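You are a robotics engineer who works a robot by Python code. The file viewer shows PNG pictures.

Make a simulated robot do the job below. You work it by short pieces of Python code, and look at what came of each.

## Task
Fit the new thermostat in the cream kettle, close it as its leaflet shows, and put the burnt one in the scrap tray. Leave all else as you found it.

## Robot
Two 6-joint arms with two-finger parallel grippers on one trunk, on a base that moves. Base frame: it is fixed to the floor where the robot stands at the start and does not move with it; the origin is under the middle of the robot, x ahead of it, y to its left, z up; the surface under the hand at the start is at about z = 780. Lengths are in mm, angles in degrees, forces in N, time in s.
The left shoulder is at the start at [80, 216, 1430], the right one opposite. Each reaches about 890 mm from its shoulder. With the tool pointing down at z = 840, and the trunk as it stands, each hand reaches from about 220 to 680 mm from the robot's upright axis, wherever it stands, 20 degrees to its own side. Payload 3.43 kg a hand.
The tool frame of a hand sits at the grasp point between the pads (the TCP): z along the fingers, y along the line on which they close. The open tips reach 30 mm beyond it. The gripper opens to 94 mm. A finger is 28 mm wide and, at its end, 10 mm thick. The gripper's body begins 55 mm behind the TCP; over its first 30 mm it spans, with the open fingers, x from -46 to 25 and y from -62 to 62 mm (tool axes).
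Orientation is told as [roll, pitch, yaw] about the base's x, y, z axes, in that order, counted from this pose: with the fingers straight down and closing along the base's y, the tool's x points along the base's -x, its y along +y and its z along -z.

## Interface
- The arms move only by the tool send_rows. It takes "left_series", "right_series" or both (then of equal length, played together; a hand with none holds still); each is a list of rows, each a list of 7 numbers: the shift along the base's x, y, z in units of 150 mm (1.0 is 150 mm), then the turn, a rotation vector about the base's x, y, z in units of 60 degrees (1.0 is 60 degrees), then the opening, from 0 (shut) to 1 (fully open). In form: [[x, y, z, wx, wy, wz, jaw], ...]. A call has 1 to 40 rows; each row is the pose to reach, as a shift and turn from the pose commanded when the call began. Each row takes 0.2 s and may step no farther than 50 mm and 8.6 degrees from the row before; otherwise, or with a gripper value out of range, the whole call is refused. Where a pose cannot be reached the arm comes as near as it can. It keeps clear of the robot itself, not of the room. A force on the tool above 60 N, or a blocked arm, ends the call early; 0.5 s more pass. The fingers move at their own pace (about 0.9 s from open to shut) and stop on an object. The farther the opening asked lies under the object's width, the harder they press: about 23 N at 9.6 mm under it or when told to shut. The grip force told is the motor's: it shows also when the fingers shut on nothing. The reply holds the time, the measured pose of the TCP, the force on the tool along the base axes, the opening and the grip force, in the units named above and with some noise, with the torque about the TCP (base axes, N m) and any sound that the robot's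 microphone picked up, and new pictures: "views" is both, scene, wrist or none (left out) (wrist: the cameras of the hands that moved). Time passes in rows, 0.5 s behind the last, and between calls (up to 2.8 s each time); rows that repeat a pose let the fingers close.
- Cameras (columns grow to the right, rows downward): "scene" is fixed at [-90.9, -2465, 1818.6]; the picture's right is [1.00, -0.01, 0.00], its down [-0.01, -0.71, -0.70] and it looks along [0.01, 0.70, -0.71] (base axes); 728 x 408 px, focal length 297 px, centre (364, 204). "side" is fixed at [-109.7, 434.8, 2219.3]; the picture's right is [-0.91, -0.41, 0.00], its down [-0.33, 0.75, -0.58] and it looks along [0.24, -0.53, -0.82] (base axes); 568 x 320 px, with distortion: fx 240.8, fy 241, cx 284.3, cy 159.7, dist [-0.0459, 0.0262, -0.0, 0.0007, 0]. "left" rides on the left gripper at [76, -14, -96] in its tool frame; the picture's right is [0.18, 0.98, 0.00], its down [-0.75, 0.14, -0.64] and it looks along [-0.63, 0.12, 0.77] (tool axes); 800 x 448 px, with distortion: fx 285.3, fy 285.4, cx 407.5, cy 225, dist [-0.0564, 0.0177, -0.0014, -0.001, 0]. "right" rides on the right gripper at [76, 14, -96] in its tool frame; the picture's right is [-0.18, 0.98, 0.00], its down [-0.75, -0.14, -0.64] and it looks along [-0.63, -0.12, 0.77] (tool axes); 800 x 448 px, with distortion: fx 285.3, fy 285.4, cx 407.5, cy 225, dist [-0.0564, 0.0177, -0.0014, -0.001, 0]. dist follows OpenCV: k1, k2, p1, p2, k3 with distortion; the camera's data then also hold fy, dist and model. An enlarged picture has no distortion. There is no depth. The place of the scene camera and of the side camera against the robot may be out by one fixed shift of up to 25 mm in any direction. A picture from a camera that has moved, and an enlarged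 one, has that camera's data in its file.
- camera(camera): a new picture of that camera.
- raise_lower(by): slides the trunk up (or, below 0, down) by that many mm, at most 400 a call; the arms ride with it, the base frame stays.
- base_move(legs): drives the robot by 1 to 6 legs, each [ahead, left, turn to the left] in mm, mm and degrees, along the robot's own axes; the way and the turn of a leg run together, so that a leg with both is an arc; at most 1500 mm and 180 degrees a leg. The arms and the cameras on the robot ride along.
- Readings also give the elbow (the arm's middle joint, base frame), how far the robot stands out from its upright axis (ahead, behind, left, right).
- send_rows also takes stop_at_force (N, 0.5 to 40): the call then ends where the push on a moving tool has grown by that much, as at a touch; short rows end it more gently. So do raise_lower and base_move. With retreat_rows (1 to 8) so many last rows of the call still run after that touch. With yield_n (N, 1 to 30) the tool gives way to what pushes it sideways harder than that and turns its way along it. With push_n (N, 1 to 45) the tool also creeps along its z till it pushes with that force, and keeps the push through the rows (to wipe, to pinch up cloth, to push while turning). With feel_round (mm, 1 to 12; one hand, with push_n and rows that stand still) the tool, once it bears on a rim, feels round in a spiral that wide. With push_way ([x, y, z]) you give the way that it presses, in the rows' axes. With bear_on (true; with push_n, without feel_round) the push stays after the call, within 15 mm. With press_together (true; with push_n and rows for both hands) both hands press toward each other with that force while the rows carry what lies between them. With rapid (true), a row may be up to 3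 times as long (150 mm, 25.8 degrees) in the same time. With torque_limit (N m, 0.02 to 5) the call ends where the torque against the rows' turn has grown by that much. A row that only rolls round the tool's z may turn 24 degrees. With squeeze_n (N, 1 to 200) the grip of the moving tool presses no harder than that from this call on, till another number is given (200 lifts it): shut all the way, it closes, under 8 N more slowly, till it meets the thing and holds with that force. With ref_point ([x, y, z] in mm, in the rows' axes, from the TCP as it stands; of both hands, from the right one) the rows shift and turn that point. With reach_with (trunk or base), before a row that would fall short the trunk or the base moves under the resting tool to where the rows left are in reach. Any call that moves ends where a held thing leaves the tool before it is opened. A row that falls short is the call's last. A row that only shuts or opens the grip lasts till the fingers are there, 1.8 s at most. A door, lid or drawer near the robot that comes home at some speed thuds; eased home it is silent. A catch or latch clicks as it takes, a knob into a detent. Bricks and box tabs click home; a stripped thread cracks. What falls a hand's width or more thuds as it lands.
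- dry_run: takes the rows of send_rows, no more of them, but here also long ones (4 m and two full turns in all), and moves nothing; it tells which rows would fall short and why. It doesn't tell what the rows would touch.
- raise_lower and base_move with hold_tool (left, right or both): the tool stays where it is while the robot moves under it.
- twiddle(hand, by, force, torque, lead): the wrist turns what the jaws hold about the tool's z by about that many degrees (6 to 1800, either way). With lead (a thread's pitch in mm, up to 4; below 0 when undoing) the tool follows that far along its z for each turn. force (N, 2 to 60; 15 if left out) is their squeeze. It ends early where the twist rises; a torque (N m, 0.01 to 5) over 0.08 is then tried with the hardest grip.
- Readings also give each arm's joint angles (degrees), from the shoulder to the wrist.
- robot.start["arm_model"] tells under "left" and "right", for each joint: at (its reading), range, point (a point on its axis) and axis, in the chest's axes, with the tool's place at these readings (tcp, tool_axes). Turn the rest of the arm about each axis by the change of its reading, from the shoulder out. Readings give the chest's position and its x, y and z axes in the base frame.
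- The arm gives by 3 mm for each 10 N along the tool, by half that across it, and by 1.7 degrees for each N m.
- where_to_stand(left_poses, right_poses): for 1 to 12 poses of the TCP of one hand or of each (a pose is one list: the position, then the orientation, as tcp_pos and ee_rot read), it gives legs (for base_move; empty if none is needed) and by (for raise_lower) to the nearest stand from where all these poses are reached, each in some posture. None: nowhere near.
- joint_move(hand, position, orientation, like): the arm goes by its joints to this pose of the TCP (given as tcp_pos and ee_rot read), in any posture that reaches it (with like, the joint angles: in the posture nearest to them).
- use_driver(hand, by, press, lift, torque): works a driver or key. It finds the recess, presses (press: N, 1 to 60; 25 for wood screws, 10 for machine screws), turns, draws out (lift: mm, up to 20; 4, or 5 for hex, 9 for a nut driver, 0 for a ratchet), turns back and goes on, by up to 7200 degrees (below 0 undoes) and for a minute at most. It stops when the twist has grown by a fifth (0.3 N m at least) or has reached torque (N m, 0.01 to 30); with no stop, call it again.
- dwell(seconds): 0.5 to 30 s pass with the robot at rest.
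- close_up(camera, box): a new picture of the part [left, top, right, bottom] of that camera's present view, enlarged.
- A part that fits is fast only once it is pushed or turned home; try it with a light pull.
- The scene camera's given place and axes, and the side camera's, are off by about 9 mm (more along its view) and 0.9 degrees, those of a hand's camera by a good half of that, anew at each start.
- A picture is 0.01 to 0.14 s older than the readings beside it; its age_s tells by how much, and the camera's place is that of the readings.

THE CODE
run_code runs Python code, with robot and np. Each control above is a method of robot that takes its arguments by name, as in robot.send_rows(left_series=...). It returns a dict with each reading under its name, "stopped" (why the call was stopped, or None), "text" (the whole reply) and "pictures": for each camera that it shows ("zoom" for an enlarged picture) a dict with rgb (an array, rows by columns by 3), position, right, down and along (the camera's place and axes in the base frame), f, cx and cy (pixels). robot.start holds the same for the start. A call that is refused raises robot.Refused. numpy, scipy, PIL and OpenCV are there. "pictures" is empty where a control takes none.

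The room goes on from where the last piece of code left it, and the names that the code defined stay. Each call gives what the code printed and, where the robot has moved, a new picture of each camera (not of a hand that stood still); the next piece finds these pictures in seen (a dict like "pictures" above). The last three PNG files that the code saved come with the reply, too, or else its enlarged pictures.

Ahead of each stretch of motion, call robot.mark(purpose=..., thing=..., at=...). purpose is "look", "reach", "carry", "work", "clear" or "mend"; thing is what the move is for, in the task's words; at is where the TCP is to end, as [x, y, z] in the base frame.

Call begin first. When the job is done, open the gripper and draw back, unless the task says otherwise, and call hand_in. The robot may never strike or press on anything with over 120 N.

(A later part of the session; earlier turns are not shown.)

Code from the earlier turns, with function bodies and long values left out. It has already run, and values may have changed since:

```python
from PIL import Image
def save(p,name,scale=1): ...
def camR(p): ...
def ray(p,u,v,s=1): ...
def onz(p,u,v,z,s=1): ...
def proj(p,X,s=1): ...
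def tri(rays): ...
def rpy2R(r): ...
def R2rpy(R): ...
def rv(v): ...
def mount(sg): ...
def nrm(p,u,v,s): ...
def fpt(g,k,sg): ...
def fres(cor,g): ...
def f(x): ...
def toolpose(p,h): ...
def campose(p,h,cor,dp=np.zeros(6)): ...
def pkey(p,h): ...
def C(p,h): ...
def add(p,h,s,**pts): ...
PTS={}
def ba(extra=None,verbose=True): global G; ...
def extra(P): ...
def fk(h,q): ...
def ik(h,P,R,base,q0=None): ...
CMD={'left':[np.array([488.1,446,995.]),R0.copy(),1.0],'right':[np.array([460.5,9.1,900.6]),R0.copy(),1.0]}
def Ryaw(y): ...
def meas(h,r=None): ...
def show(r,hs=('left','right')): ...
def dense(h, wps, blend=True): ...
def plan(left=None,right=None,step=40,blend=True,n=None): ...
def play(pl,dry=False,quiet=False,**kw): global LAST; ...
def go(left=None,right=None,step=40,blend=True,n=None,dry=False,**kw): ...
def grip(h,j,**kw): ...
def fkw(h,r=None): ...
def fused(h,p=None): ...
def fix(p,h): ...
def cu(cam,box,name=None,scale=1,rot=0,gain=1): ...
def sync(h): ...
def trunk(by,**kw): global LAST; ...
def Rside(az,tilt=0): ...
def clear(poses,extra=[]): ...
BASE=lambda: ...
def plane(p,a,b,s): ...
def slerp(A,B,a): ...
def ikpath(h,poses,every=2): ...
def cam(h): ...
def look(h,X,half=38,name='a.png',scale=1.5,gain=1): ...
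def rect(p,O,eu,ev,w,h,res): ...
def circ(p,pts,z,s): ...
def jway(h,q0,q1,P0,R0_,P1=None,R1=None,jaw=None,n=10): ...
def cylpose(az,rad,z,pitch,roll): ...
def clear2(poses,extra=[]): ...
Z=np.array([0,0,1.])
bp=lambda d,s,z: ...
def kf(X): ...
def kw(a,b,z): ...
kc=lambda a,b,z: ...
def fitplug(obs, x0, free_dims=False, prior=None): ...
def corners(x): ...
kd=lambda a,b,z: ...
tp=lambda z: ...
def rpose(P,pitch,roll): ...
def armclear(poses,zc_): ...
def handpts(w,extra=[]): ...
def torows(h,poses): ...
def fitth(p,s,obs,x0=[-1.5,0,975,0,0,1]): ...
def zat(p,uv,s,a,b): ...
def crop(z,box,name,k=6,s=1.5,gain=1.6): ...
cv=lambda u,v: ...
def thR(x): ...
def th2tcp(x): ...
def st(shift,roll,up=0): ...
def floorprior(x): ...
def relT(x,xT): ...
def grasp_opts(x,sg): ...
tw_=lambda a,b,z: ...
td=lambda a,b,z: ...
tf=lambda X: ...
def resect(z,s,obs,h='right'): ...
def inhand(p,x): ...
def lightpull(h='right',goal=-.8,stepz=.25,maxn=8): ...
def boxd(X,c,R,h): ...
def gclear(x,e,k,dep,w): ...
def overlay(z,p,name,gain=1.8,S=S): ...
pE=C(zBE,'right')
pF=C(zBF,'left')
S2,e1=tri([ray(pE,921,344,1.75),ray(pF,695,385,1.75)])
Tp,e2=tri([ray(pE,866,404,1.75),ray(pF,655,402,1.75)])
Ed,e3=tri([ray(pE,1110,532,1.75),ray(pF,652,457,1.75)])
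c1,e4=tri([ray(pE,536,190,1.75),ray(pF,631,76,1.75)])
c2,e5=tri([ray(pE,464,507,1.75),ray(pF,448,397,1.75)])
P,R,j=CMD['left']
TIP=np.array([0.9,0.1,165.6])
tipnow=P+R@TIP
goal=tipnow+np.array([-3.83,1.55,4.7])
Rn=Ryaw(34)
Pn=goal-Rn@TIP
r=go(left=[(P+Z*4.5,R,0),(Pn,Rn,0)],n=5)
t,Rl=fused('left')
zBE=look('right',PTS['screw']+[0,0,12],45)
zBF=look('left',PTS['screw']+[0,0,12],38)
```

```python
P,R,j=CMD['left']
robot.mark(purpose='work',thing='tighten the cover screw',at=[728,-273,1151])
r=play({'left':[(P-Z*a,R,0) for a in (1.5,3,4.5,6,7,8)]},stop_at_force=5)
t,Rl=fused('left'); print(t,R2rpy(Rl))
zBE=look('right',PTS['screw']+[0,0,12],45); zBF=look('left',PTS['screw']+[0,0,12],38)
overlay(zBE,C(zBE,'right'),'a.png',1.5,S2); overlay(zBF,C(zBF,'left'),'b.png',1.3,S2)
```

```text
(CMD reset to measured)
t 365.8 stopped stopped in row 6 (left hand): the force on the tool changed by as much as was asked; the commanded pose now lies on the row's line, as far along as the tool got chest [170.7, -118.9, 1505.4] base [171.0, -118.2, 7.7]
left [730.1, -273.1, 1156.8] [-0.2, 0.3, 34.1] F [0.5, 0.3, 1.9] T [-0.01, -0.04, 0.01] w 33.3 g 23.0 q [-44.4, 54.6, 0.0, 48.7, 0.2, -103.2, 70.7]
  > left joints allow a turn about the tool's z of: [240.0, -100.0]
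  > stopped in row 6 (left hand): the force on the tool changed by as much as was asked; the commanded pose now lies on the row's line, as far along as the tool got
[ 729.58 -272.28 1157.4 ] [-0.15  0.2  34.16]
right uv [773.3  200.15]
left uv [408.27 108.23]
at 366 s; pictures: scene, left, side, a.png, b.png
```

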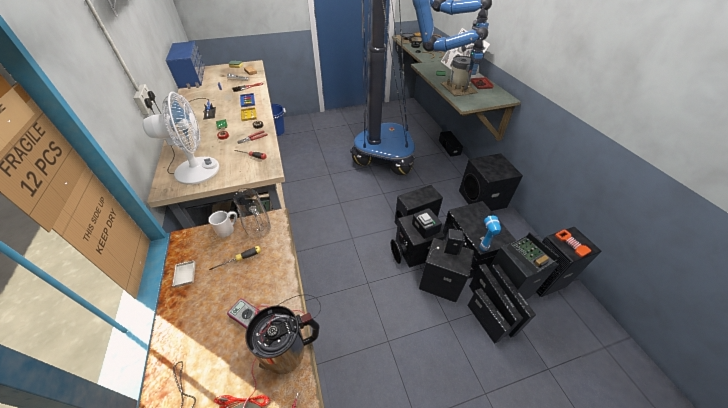

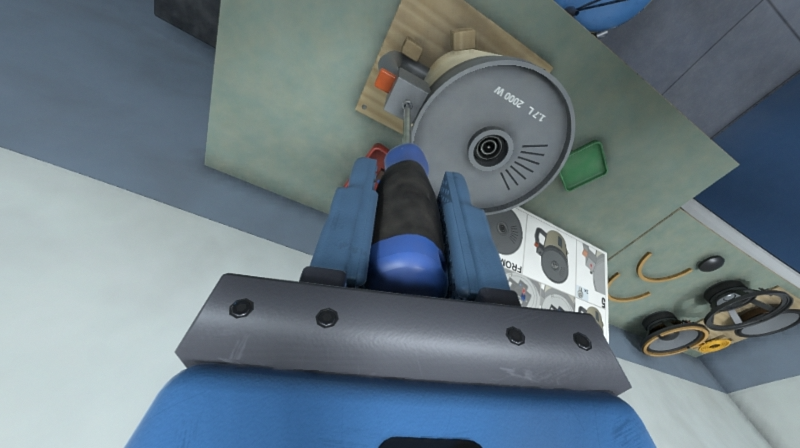

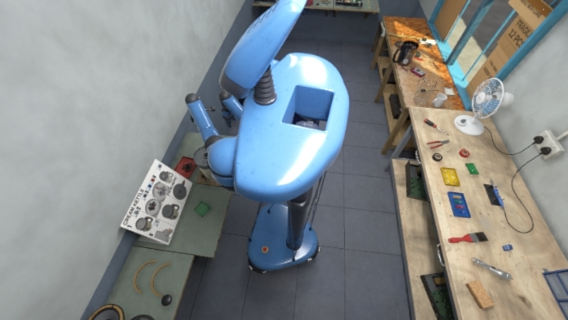

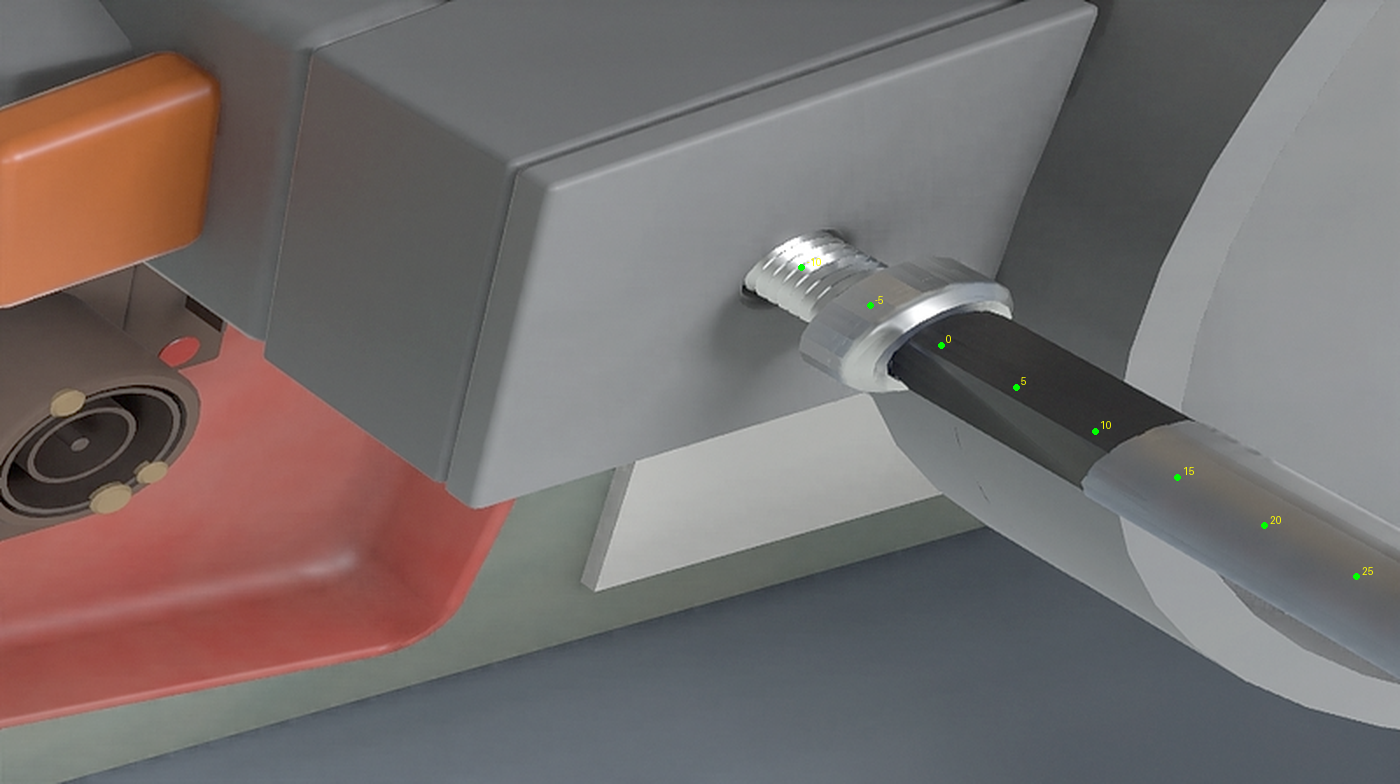

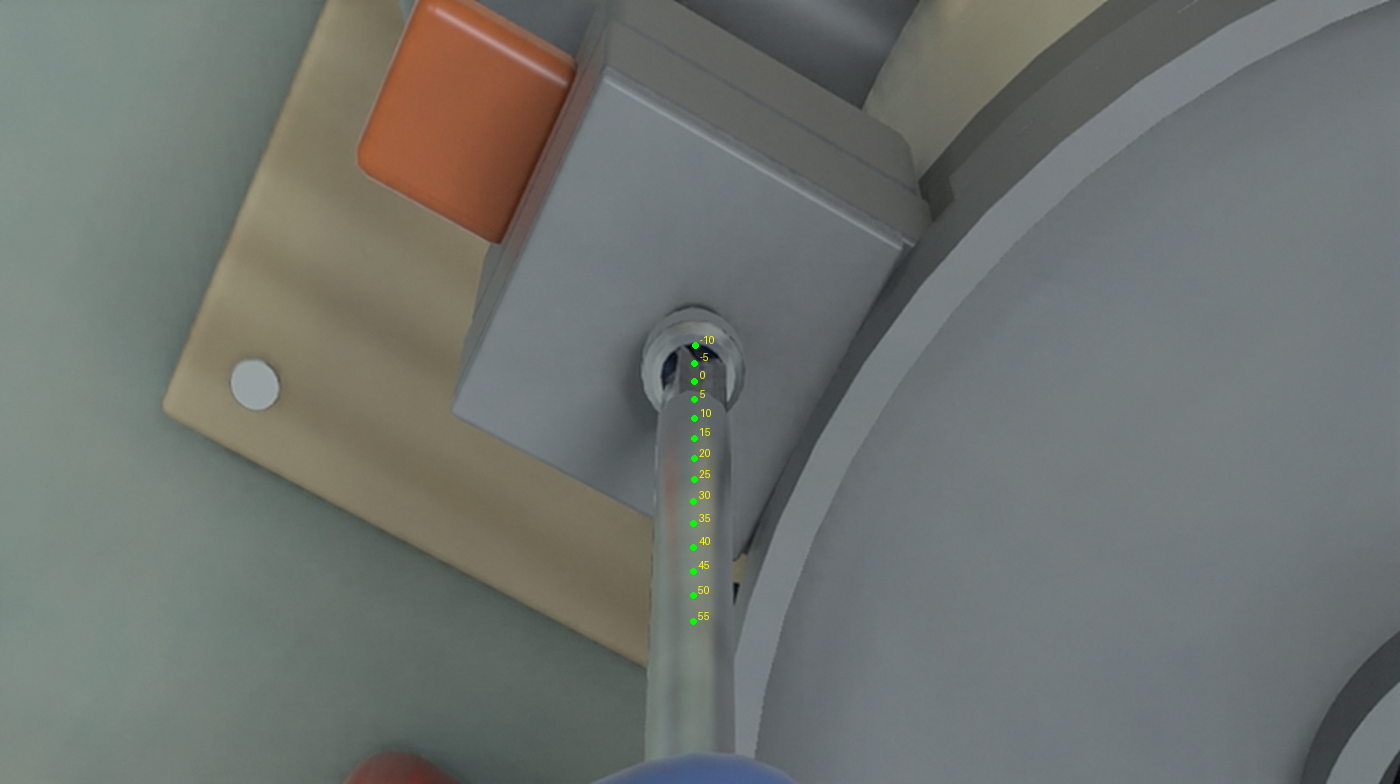

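```python
def rollrows(angs,dz=None,h='left'):
    ax=CMD[h][1][:,2]; dz=np.zeros(len(angs)) if dz is None else dz
    return [[0,0,float(d)/150]+[float(v) for v in ax*a/60]+[0.] for a,d in zip(angs,dz)]
def ramp(total,mx=22):
    n=int(np.ceil(abs(total)/mx+2)); v=np.minimum(1,np.minimum(np.arange(n)+1,n-np.arange(n))/3.); return list(np.cumsum(v)/v.sum()*total)
def screwpics():
    global zBE,zBF,t,Rl
    t,Rl=fused('left'); print(t,R2rpy(Rl),'tip',t+Rl@TIP)
    zBE=look('right',PTS['screw']+[0,0,8],45,'a.png',1.75,gain=1.4); zBF=look('left',PTS['screw']+[0,0,8],38,'b.png',1.25,gain=1.3)
rows=rollrows([0,0,0]+ramp(220))
d=robot.dry_run(left_series=rows); print(d['text'])
assert 'every row is in reach' in d['text']
r=robot.send_rows(left_series=rows,push_n=8,torque_limit=0.25); LAST=r; show(r,['left'])
screwpics()
```

```text
every row is in reach
t 369.6 stopped None chest [168.8, -119.1, 1504.8] base [171.0, -118.2, 7.7]
left [726.4, -273.0, 1155.5] [0.2, 0.1, 174.3] F [-1.3, -0.8, 5.1] T [-0.21, 0.14, -0.01] w 33.3 g 22.9 q [-44.5, 54.4, 0.0, 48.7, 0.1, -103.0, -149.1]
  > left joints allow a turn about the tool's z of: [20.0, -320.0]
[ 727.43 -272.39 1155.69] [  0.19   0.05 174.27] tip [ 728.42 -273.14  990.09]
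right uv [764.16 197.82]
left uv [407.09 108.17]
at 370 s; pictures: scene, left, side, a.png, b.png
```

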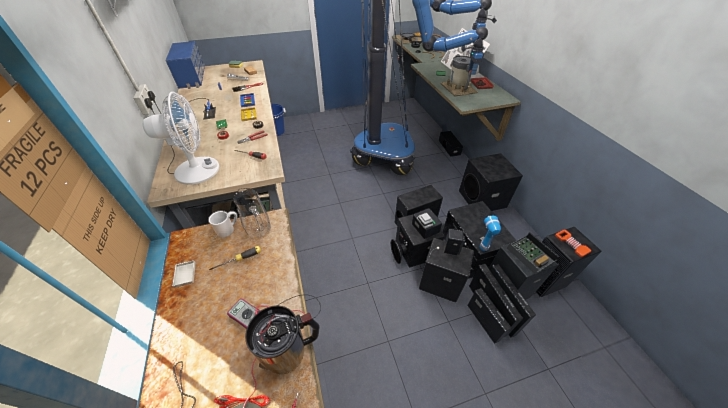

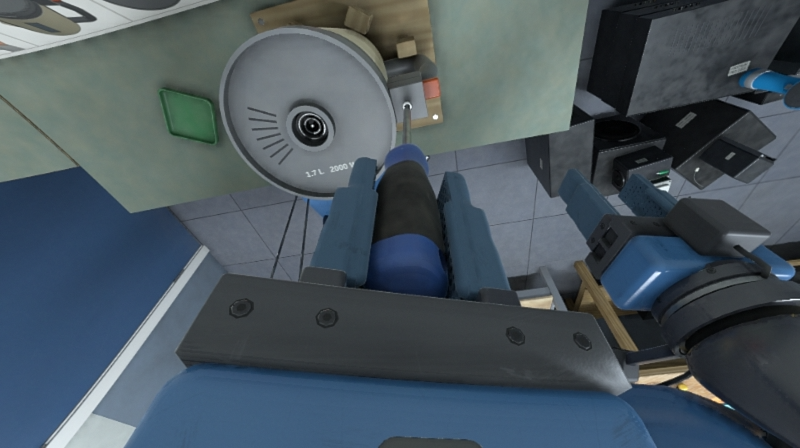

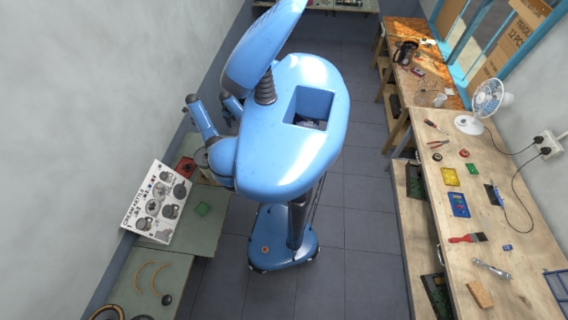

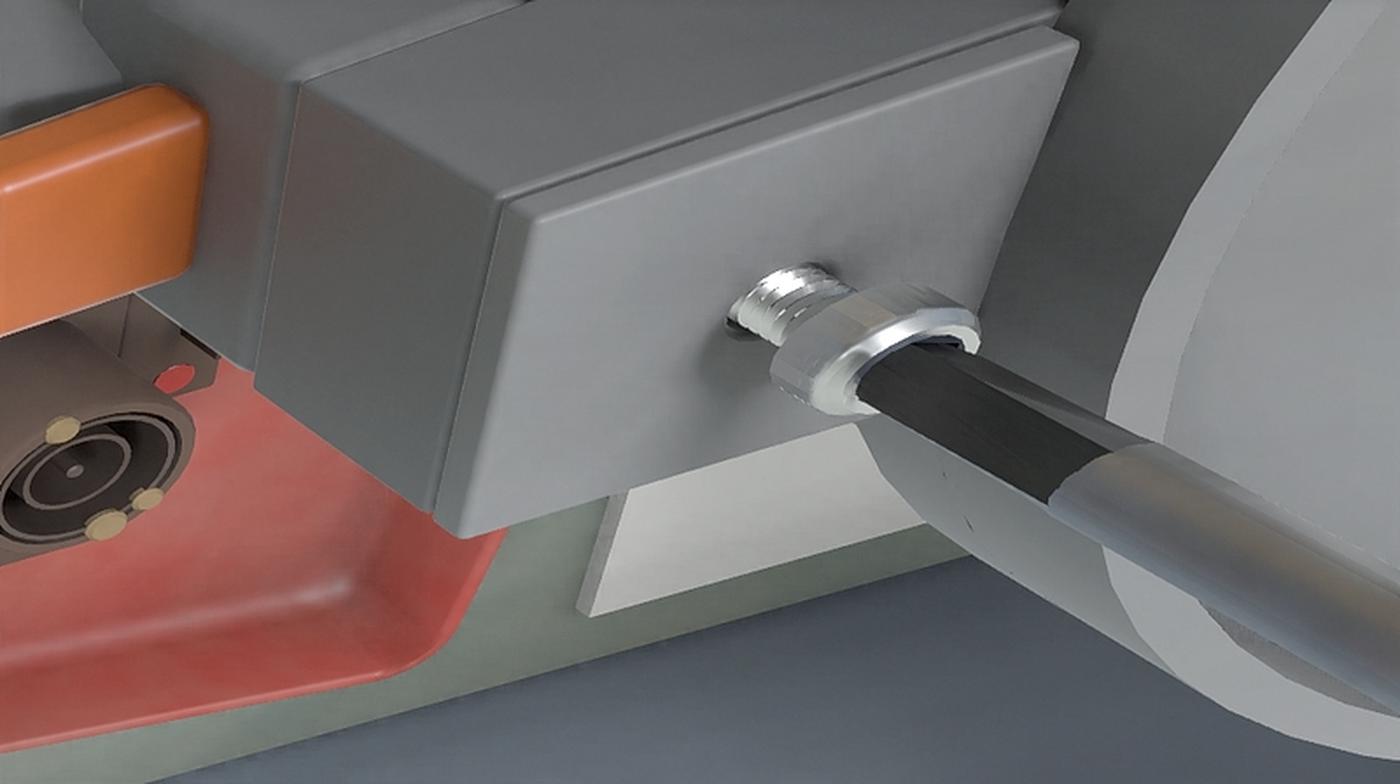

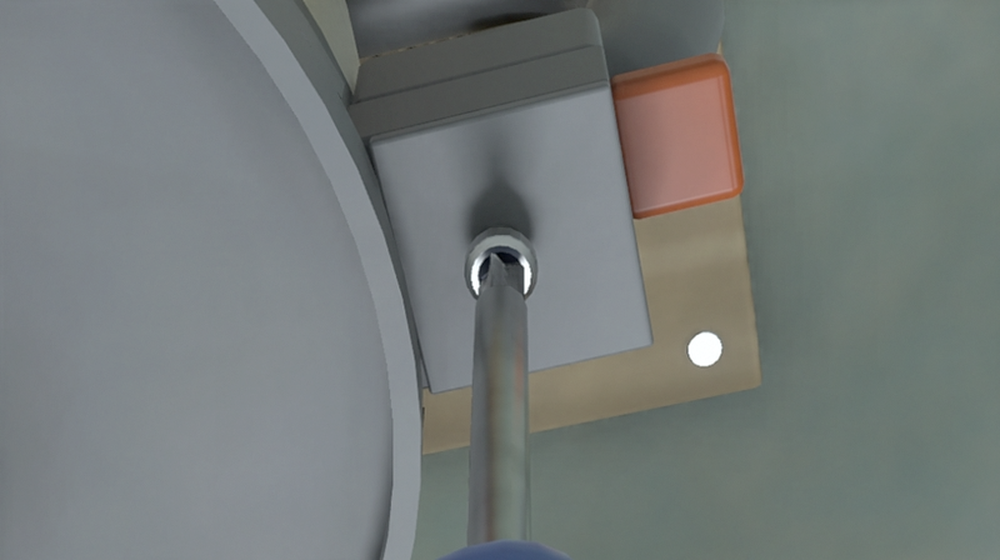

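```python
def backstroke(dxy=(0,0),ang=274,up=7.,down=6.):
    global LAST
    a=ramp(-ang); ax=CMD['left'][1][:,2]
    row=lambda x,y,z,A:[x/150,y/150,z/150]+[float(v) for v in ax*A/60]+[0.]
    rows=[row(0,0,up*.6,0),row(dxy[0],dxy[1],up,0)]+[row(dxy[0],dxy[1],up,A) for A in a]+[row(dxy[0],dxy[1],up-down*f,-ang) for f in(.25,.65,1)]
    r=robot.send_rows(left_series=rows); LAST=r; show(r,['left']); return r
z0=fused('left')[0][2]
r=backstroke((-.5,-.3))
screwpics(); print(z0,t[2])
```

```text
t 373.9 stopped None chest [170.7, -119.3, 1506.8] base [171.0, -118.2, 7.7]
left [726.3, -273.3, 1155.5] [-0.3, 0.1, 88.1] F [0.3, 0.0, 4.9] T [0.08, 0.04, 0.03] w 33.3 g 22.5 q [-44.7, 54.2, 0.0, 49.2, -0.2, -103.1, 124.9]
  > left joints allow a turn about the tool's z of: [290.0, -40.0]
[ 727.67 -273.53 1157.25] [-0.36  0.01 88.15] tip [ 728.58 -274.5   991.65]
right uv [764.36 195.45]
left uv [407.84 108.94]
1155.6980203937346 1157.2450260827814
at 374 s; pictures: scene, left, side, a.png, b.png
```

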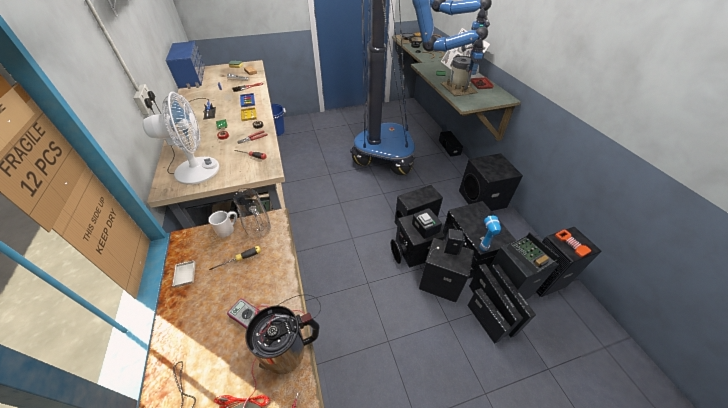

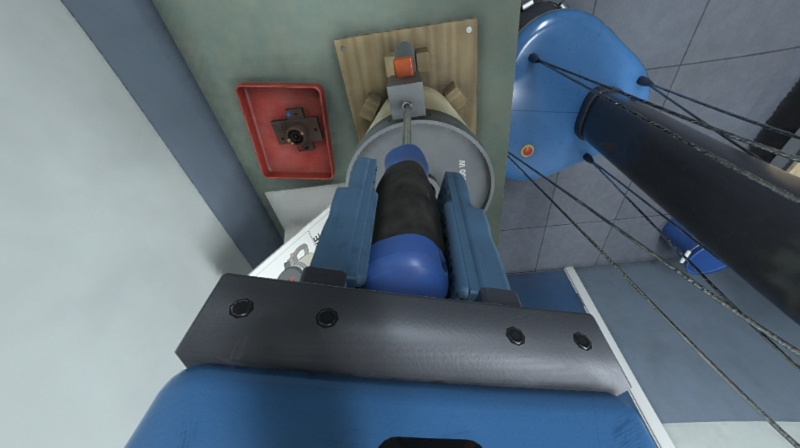

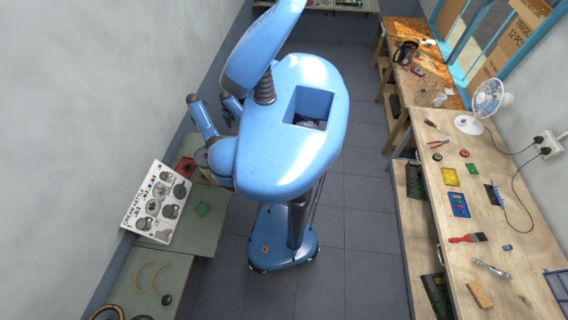

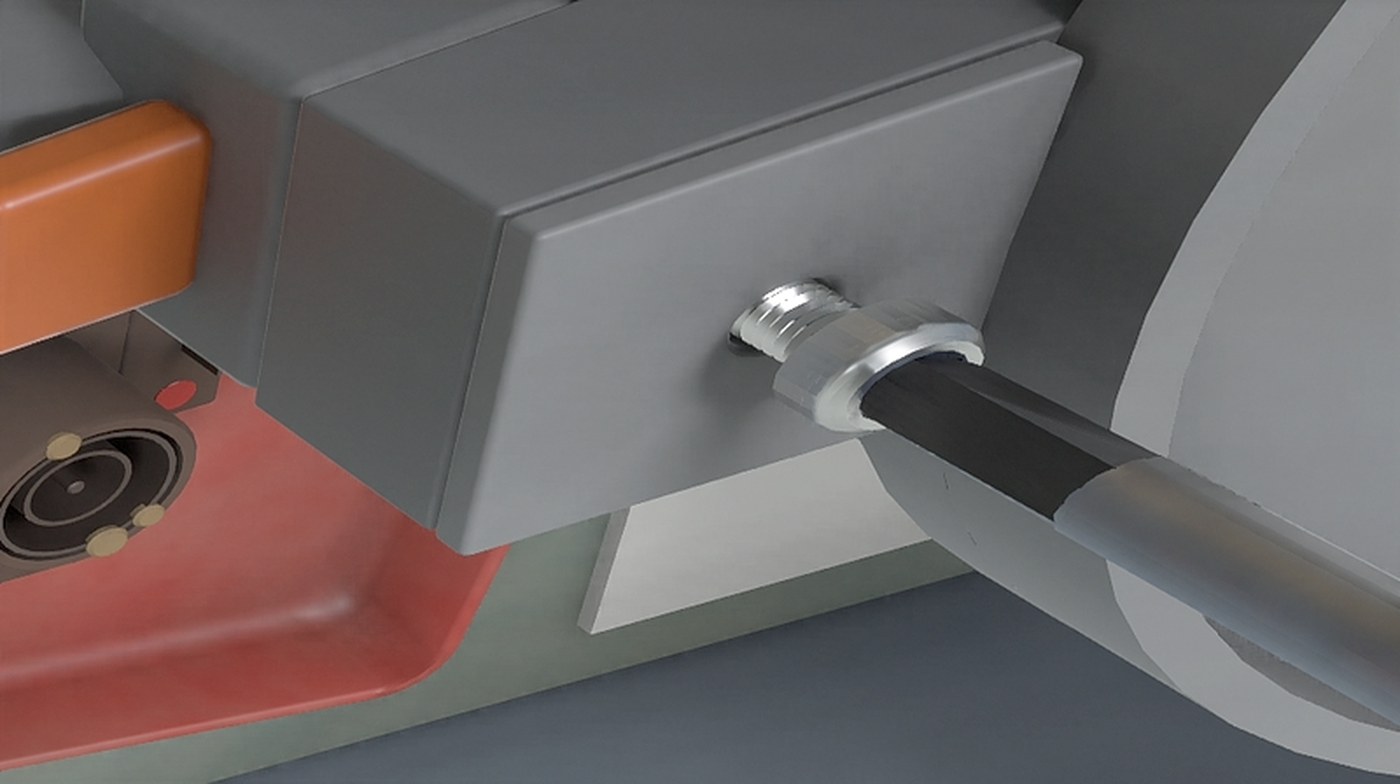

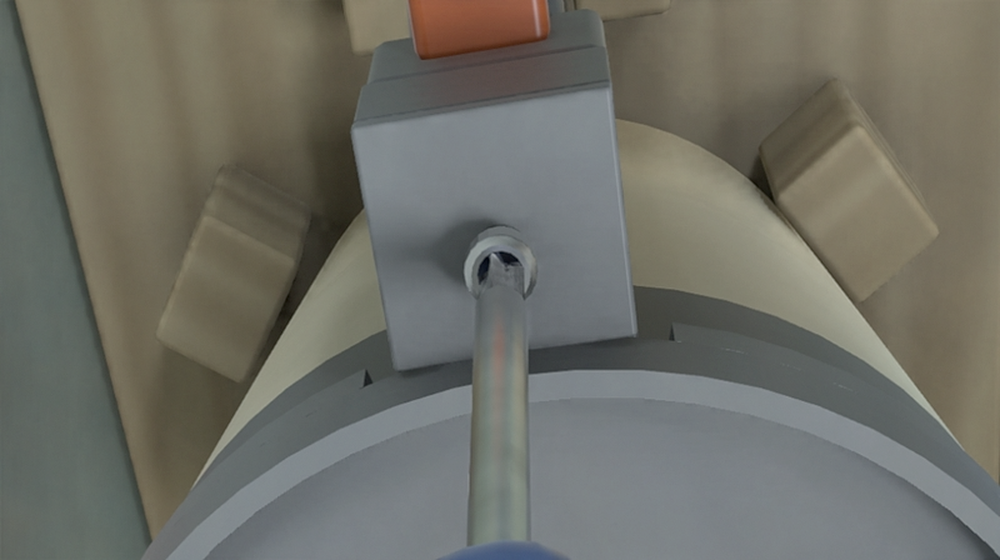

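```python
def fwd(ang=274,mx=22,tl=.2,pn=8):
    global LAST
    r=robot.send_rows(left_series=rollrows(ramp(ang,mx)),push_n=pn,torque_limit=tl); LAST=r; show(r,['left']); return r
for k in range(3):
    r=fwd()
    if r['stopped'] or k==2: break
    r=backstroke()
    if r['stopped'] or r['left_contact_force'][2]>9: break
screwpics()
```

```text
t 377.7 stopped None chest [170.5, -119.3, 1506.6] base [170.9, -118.2, 7.7]
left [728.2, -273.6, 1155.5] [0.3, 0.2, 174.1] F [-0.9, 0.6, 6.4] T [-0.05, 0.12, 0.05] w 33.3 g 22.9 q [-44.6, 54.3, 0.0, 48.7, 0.1, -102.9, -149.1]
  > left joints allow a turn about the tool's z of: [20.0, -320.0]
t 381.8 stopped None chest [170.9, -119.2, 1506.8] base [171.0, -118.2, 7.7]
left [728.7, -274.1, 1155.5] [0.0, 0.0, 88.1] F [-0.7, 1.4, 5.1] T [0.09, 0.03, 0.06] w 33.3 g 22.9 q [-44.6, 54.6, 0.0, 48.2, 0.0, -102.8, 124.9]
  > left joints allow a turn about the tool's z of: [290.0, -40.0]
t 385.7 stopped None chest [170.3, -119.2, 1506.7] base [171.0, -118.2, 7.7]
left [726.6, -274.2, 1153.7] [-0.2, 0.4, 174.1] F [-0.4, 1.2, 6.9] T [0.12, 0.08, 0.0] w 33.3 g 22.7 q [-44.9, 54.5, 0.0, 48.2, -0.4, -102.5, -149.0]
  > left joints allow a turn about the tool's z of: [20.0, -320.0]
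t 390.2 stopped None chest [170.7, -119.1, 1506.7] base [171.0, -118.2, 7.7]
left [727.5, -274.3, 1154.8] [-0.3, 0.0, 88.2] F [-0.2, -0.2, 5.6] T [0.19, -0.05, -0.03] w 33.3 g 23.0 q [-44.8, 54.3, 0.0, 48.6, -0.3, -102.7, 125.0]
  > left joints allow a turn about the tool's z of: [290.0, -40.0]
t 393.9 stopped None chest [170.3, -119.1, 1506.7] base [170.9, -118.2, 7.7]
left [726.1, -275.3, 1152.1] [-0.4, 0.6, 174.2] F [1.7, 0.3, 7.0] T [0.11, -0.01, 0.03] w 33.3 g 23.0 q [-45.1, 54.3, 0.0, 48.2, -0.7, -102.3, -148.7]
  > left joints allow a turn about the tool's z of: [20.0, -320.0]
[ 726.81 -275.58 1152.99] [ -0.45   0.58 174.24] tip [ 729.5  -274.64  987.41]
right uv [763.61 195.78]
left uv [405.15 110.13]
at 394 s; pictures: scene, left, side, a.png, b.png
```

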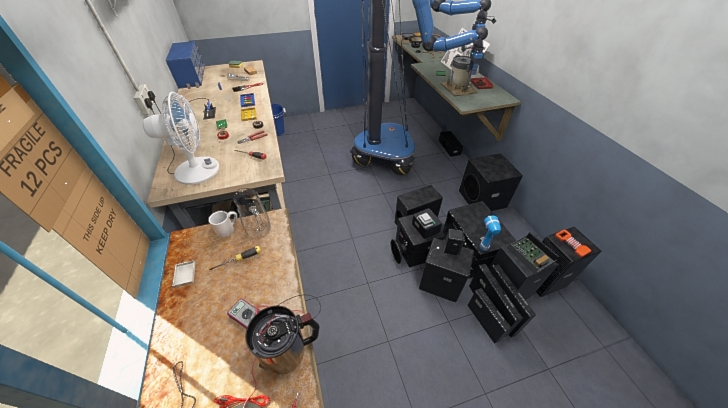

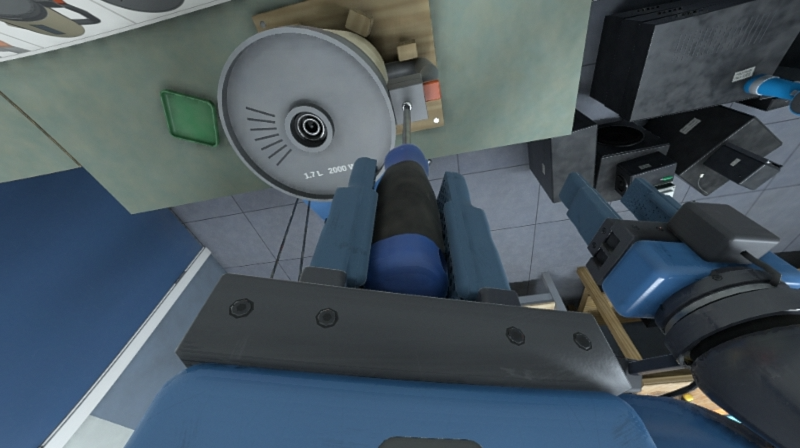

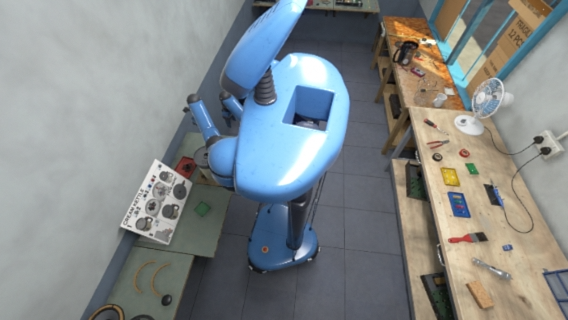

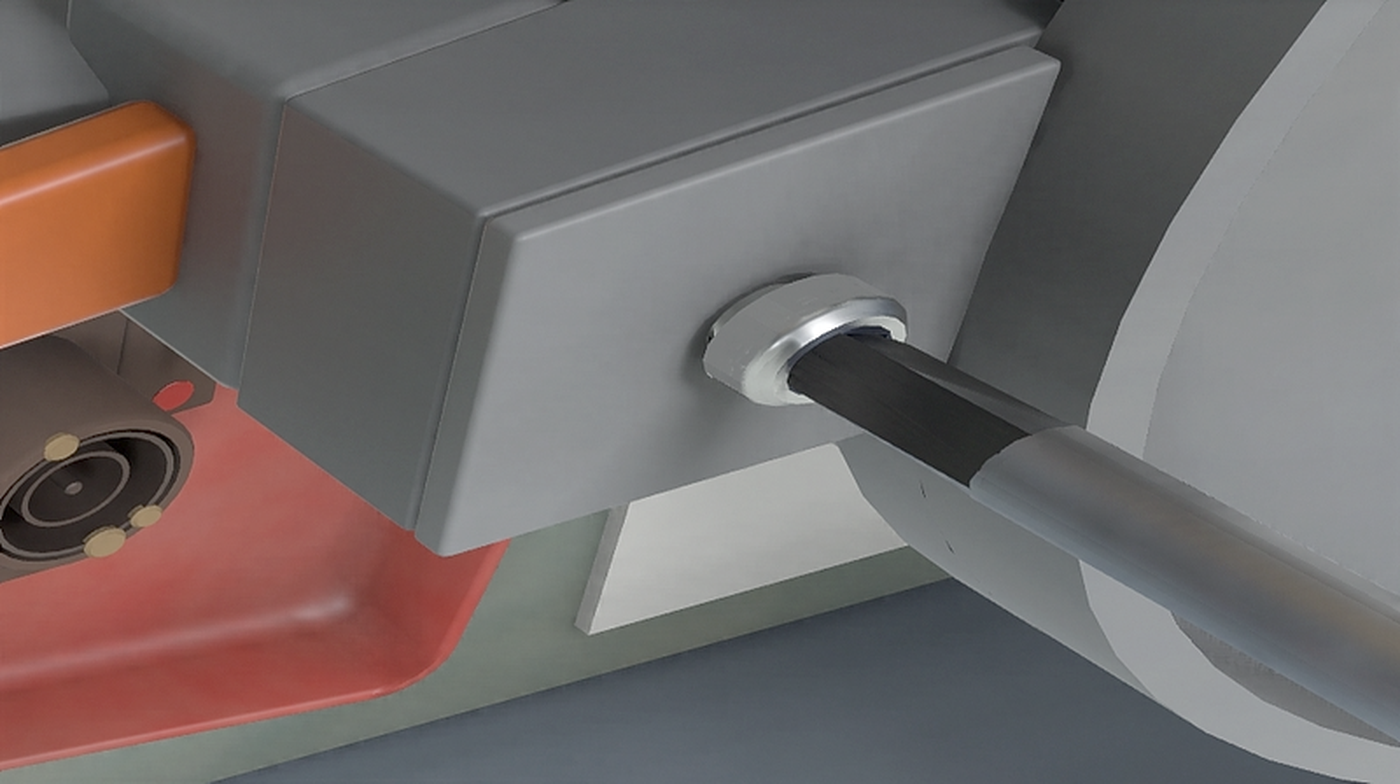

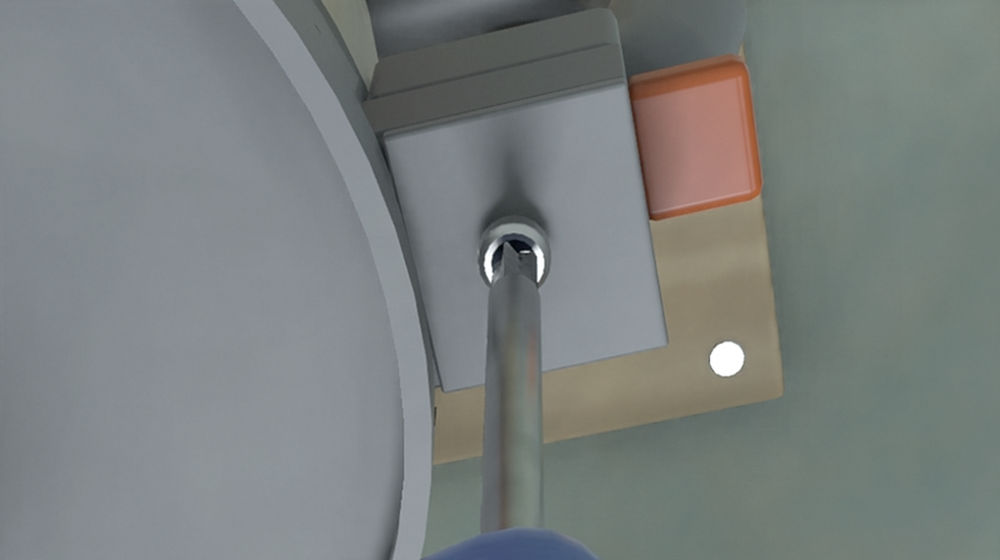

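```python
pE=C(zBE,'right'); pF=C(zBF,'left')
c1,e4=tri([ray(pE,518,238,1.75),ray(pF,667,345,1.25)])
c2,e5=tri([ray(pE,442,556,1.75),ray(pF,626,82,1.25)])
S3,e1=tri([ray(pE,839,356,1.75),ray(pF,514,262,1.25)])
c3,e6=tri([ray(pE,1060,62,1.75),ray(pF,444,391,1.25)])
print(c1,e4,c2,e5,c3,e6,S3,e1,S3[2]-(c1[2]+c2[2]+c3[2]*2)/4)
```

```text
[ 718.45 -295.13  984.99] [0.38, 0.38] [ 748.63 -286.24  985.12] [0.26, 0.26] [ 710.06 -266.87  985.11] [0.24, 0.24] [ 728.58 -274.53  990.56] [0.2, 0.2] 5.476513374180627
at 394 s; pictures: none, as the robot has not moved
```

```python
r=backstroke((.3,.6))
if not r['stopped'] and r['left_contact_force'][2]<9:
    steps=[7,14,21,22,22,22,22,22,18,13,8]+[4.15]*20
    r=robot.send_rows(left_series=rollrows(np.cumsum(steps)),push_n=10,torque_limit=.18); LAST=r; show(r,['left'])
screwpics()
```

```text
t 398.1 stopped None chest [168.5, -116.8, 1506.4] base [170.9, -118.2, 7.7]
left [727.1, -272.6, 1154.2] [0.0, 0.1, 88.0] F [-1.1, -0.3, 4.2] T [-0.06, 0.06, 0.0] w 33.3 g 23.0 q [-44.7, 54.4, 0.0, 48.3, 0.0, -102.5, 124.8]
  > left joints allow a turn about the tool's z of: [290.0, -40.0]
t 405.0 stopped None chest [168.4, -116.5, 1506.3] base [170.9, -118.2, 7.7]
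left [728.0, -273.7, 1150.7] [0.1, 0.0, 174.5] F [0.4, 0.7, 10.0] T [0.01, 0.05, 0.06] w 33.3 g 23.2 q [-44.7, 54.6, 0.0, 47.5, 0.0, -102.1, -148.8]
  > left joints allow a turn about the tool's z of: [20.0, -320.0]
[ 727.29 -273.21 1152.1 ] [  0.06   0.03 174.46] tip [ 728.26 -273.57  986.5 ]
right uv [759.43 197.43]
left uv [406.57 109.27]
at 405 s; pictures: scene, side, a.png, b.png
```

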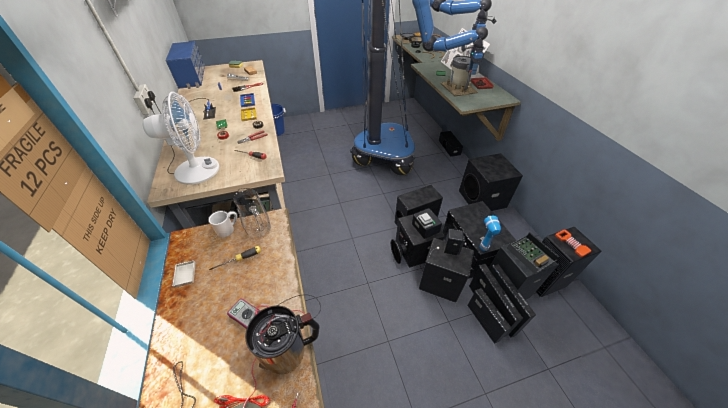

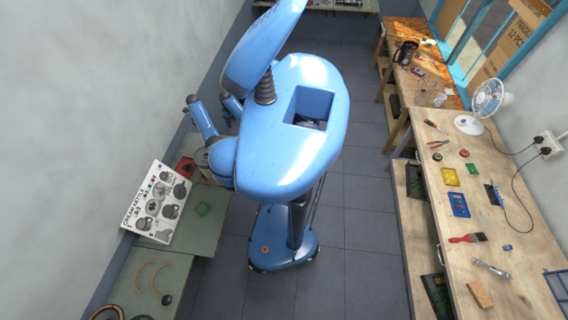

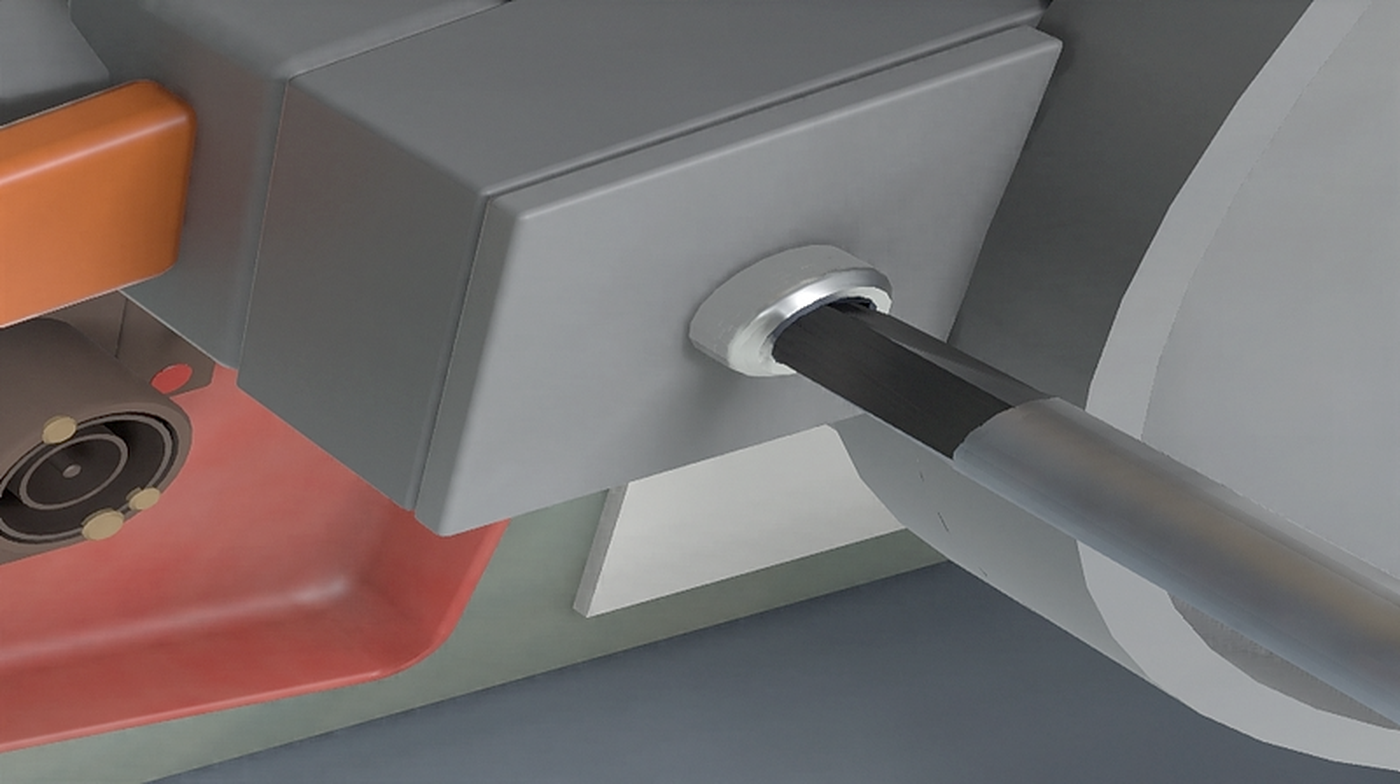

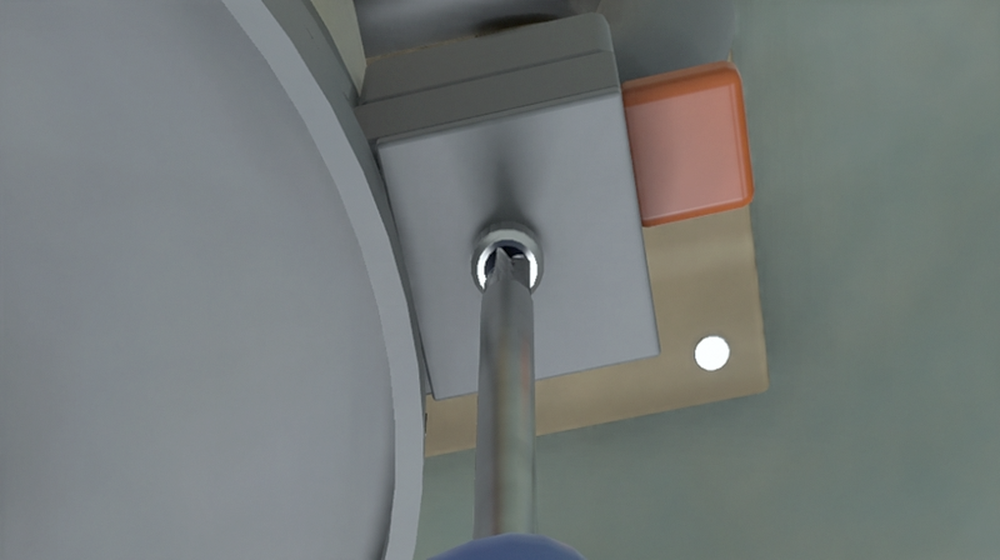

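```python
r=robot.send_rows(left_series=rollrows(np.cumsum([2.5]*6)),push_n=10,torque_limit=.25); LAST=r; show(r,['left'])
```

```text
t 406.6 stopped None chest [168.1, -116.8, 1506.3] base [170.9, -118.2, 7.7]
left [728.1, -275.0, 1149.7] [-0.1, 0.1, 159.5] F [-1.2, -1.6, 10.1] T [0.06, 0.11, 0.13] w 33.3 g 22.8 q [-44.7, 54.7, 0.0, 47.2, -0.1, -101.9, -163.7]
  > left joints allow a turn about the tool's z of: [0.0, -330.0]
at 407 s; pictures: scene, left, side
```

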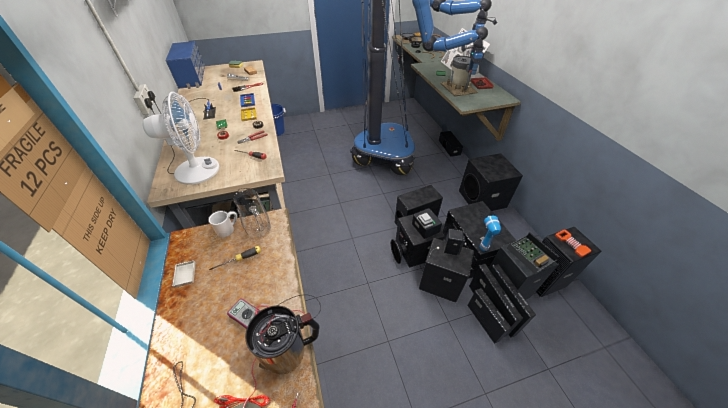

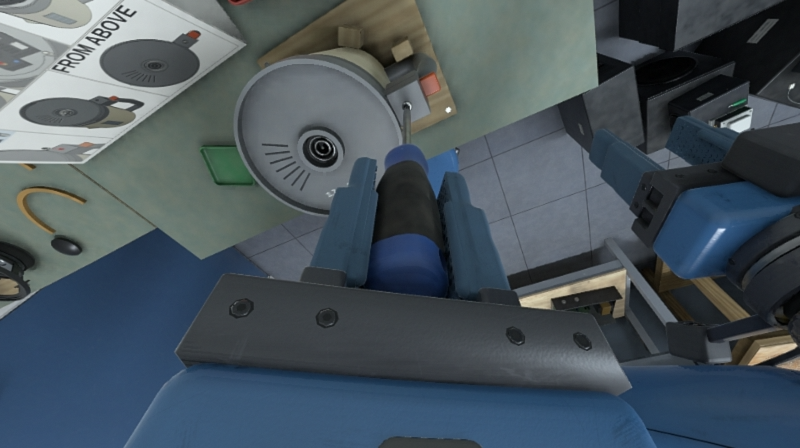

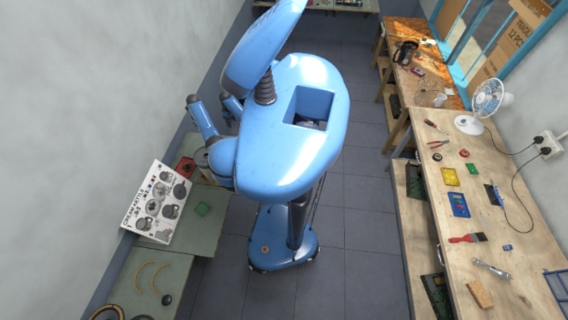

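```python
r=backstroke((-.3,0),ang=94,up=8,down=6.5)
if not r['stopped'] and r['left_contact_force'][2]<9:
    r=robot.send_rows(left_series=rollrows(np.cumsum([0,1.5]+[3]*28)),push_n=12,torque_limit=.33); LAST=r; show(r,['left'])
screwpics()
```

```text
t 409.1 stopped None chest [168.4, -116.6, 1506.5] base [171.0, -118.2, 7.7]
left [727.8, -274.7, 1149.8] [0.0, 0.2, -107.0] F [-0.3, 1.2, 7.8] T [0.07, 0.05, -0.03] w 33.3 g 23.0 q [-44.8, 54.6, 0.0, 47.4, -0.1, -102.1, -70.1]
  > left joints allow a turn about the tool's z of: [100.0, -240.0]
t 412.3 stopped stopped in row 10 (left hand): the torque grew by the amount asked; the commanded pose is now the measured one chest [170.9, -118.8, 1506.7] base [171.0, -118.2, 7.7]
left [728.2, -275.3, 1151.1] [-0.4, 0.0, -125.4] F [-1.2, 1.1, 1.1] T [0.14, 0.16, 0.0] w 33.4 g 23.3 q [-44.8, 55.0, 0.0, 46.7, -0.1, -102.2, -88.6]
  > left joints allow a turn about the tool's z of: [80.0, -260.0]
  > stopped in row 10 (left hand): the torque grew by the amount asked; the commanded pose is now the measured one
[ 728.37 -274.64 1151.64] [  -0.45    0.09 -125.41] tip [ 728.06 -272.98  986.04]
right uv [763.19 195.38]
left uv [407.04 109.03]
at 412 s; pictures: scene, left, side, a.png, b.png
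```

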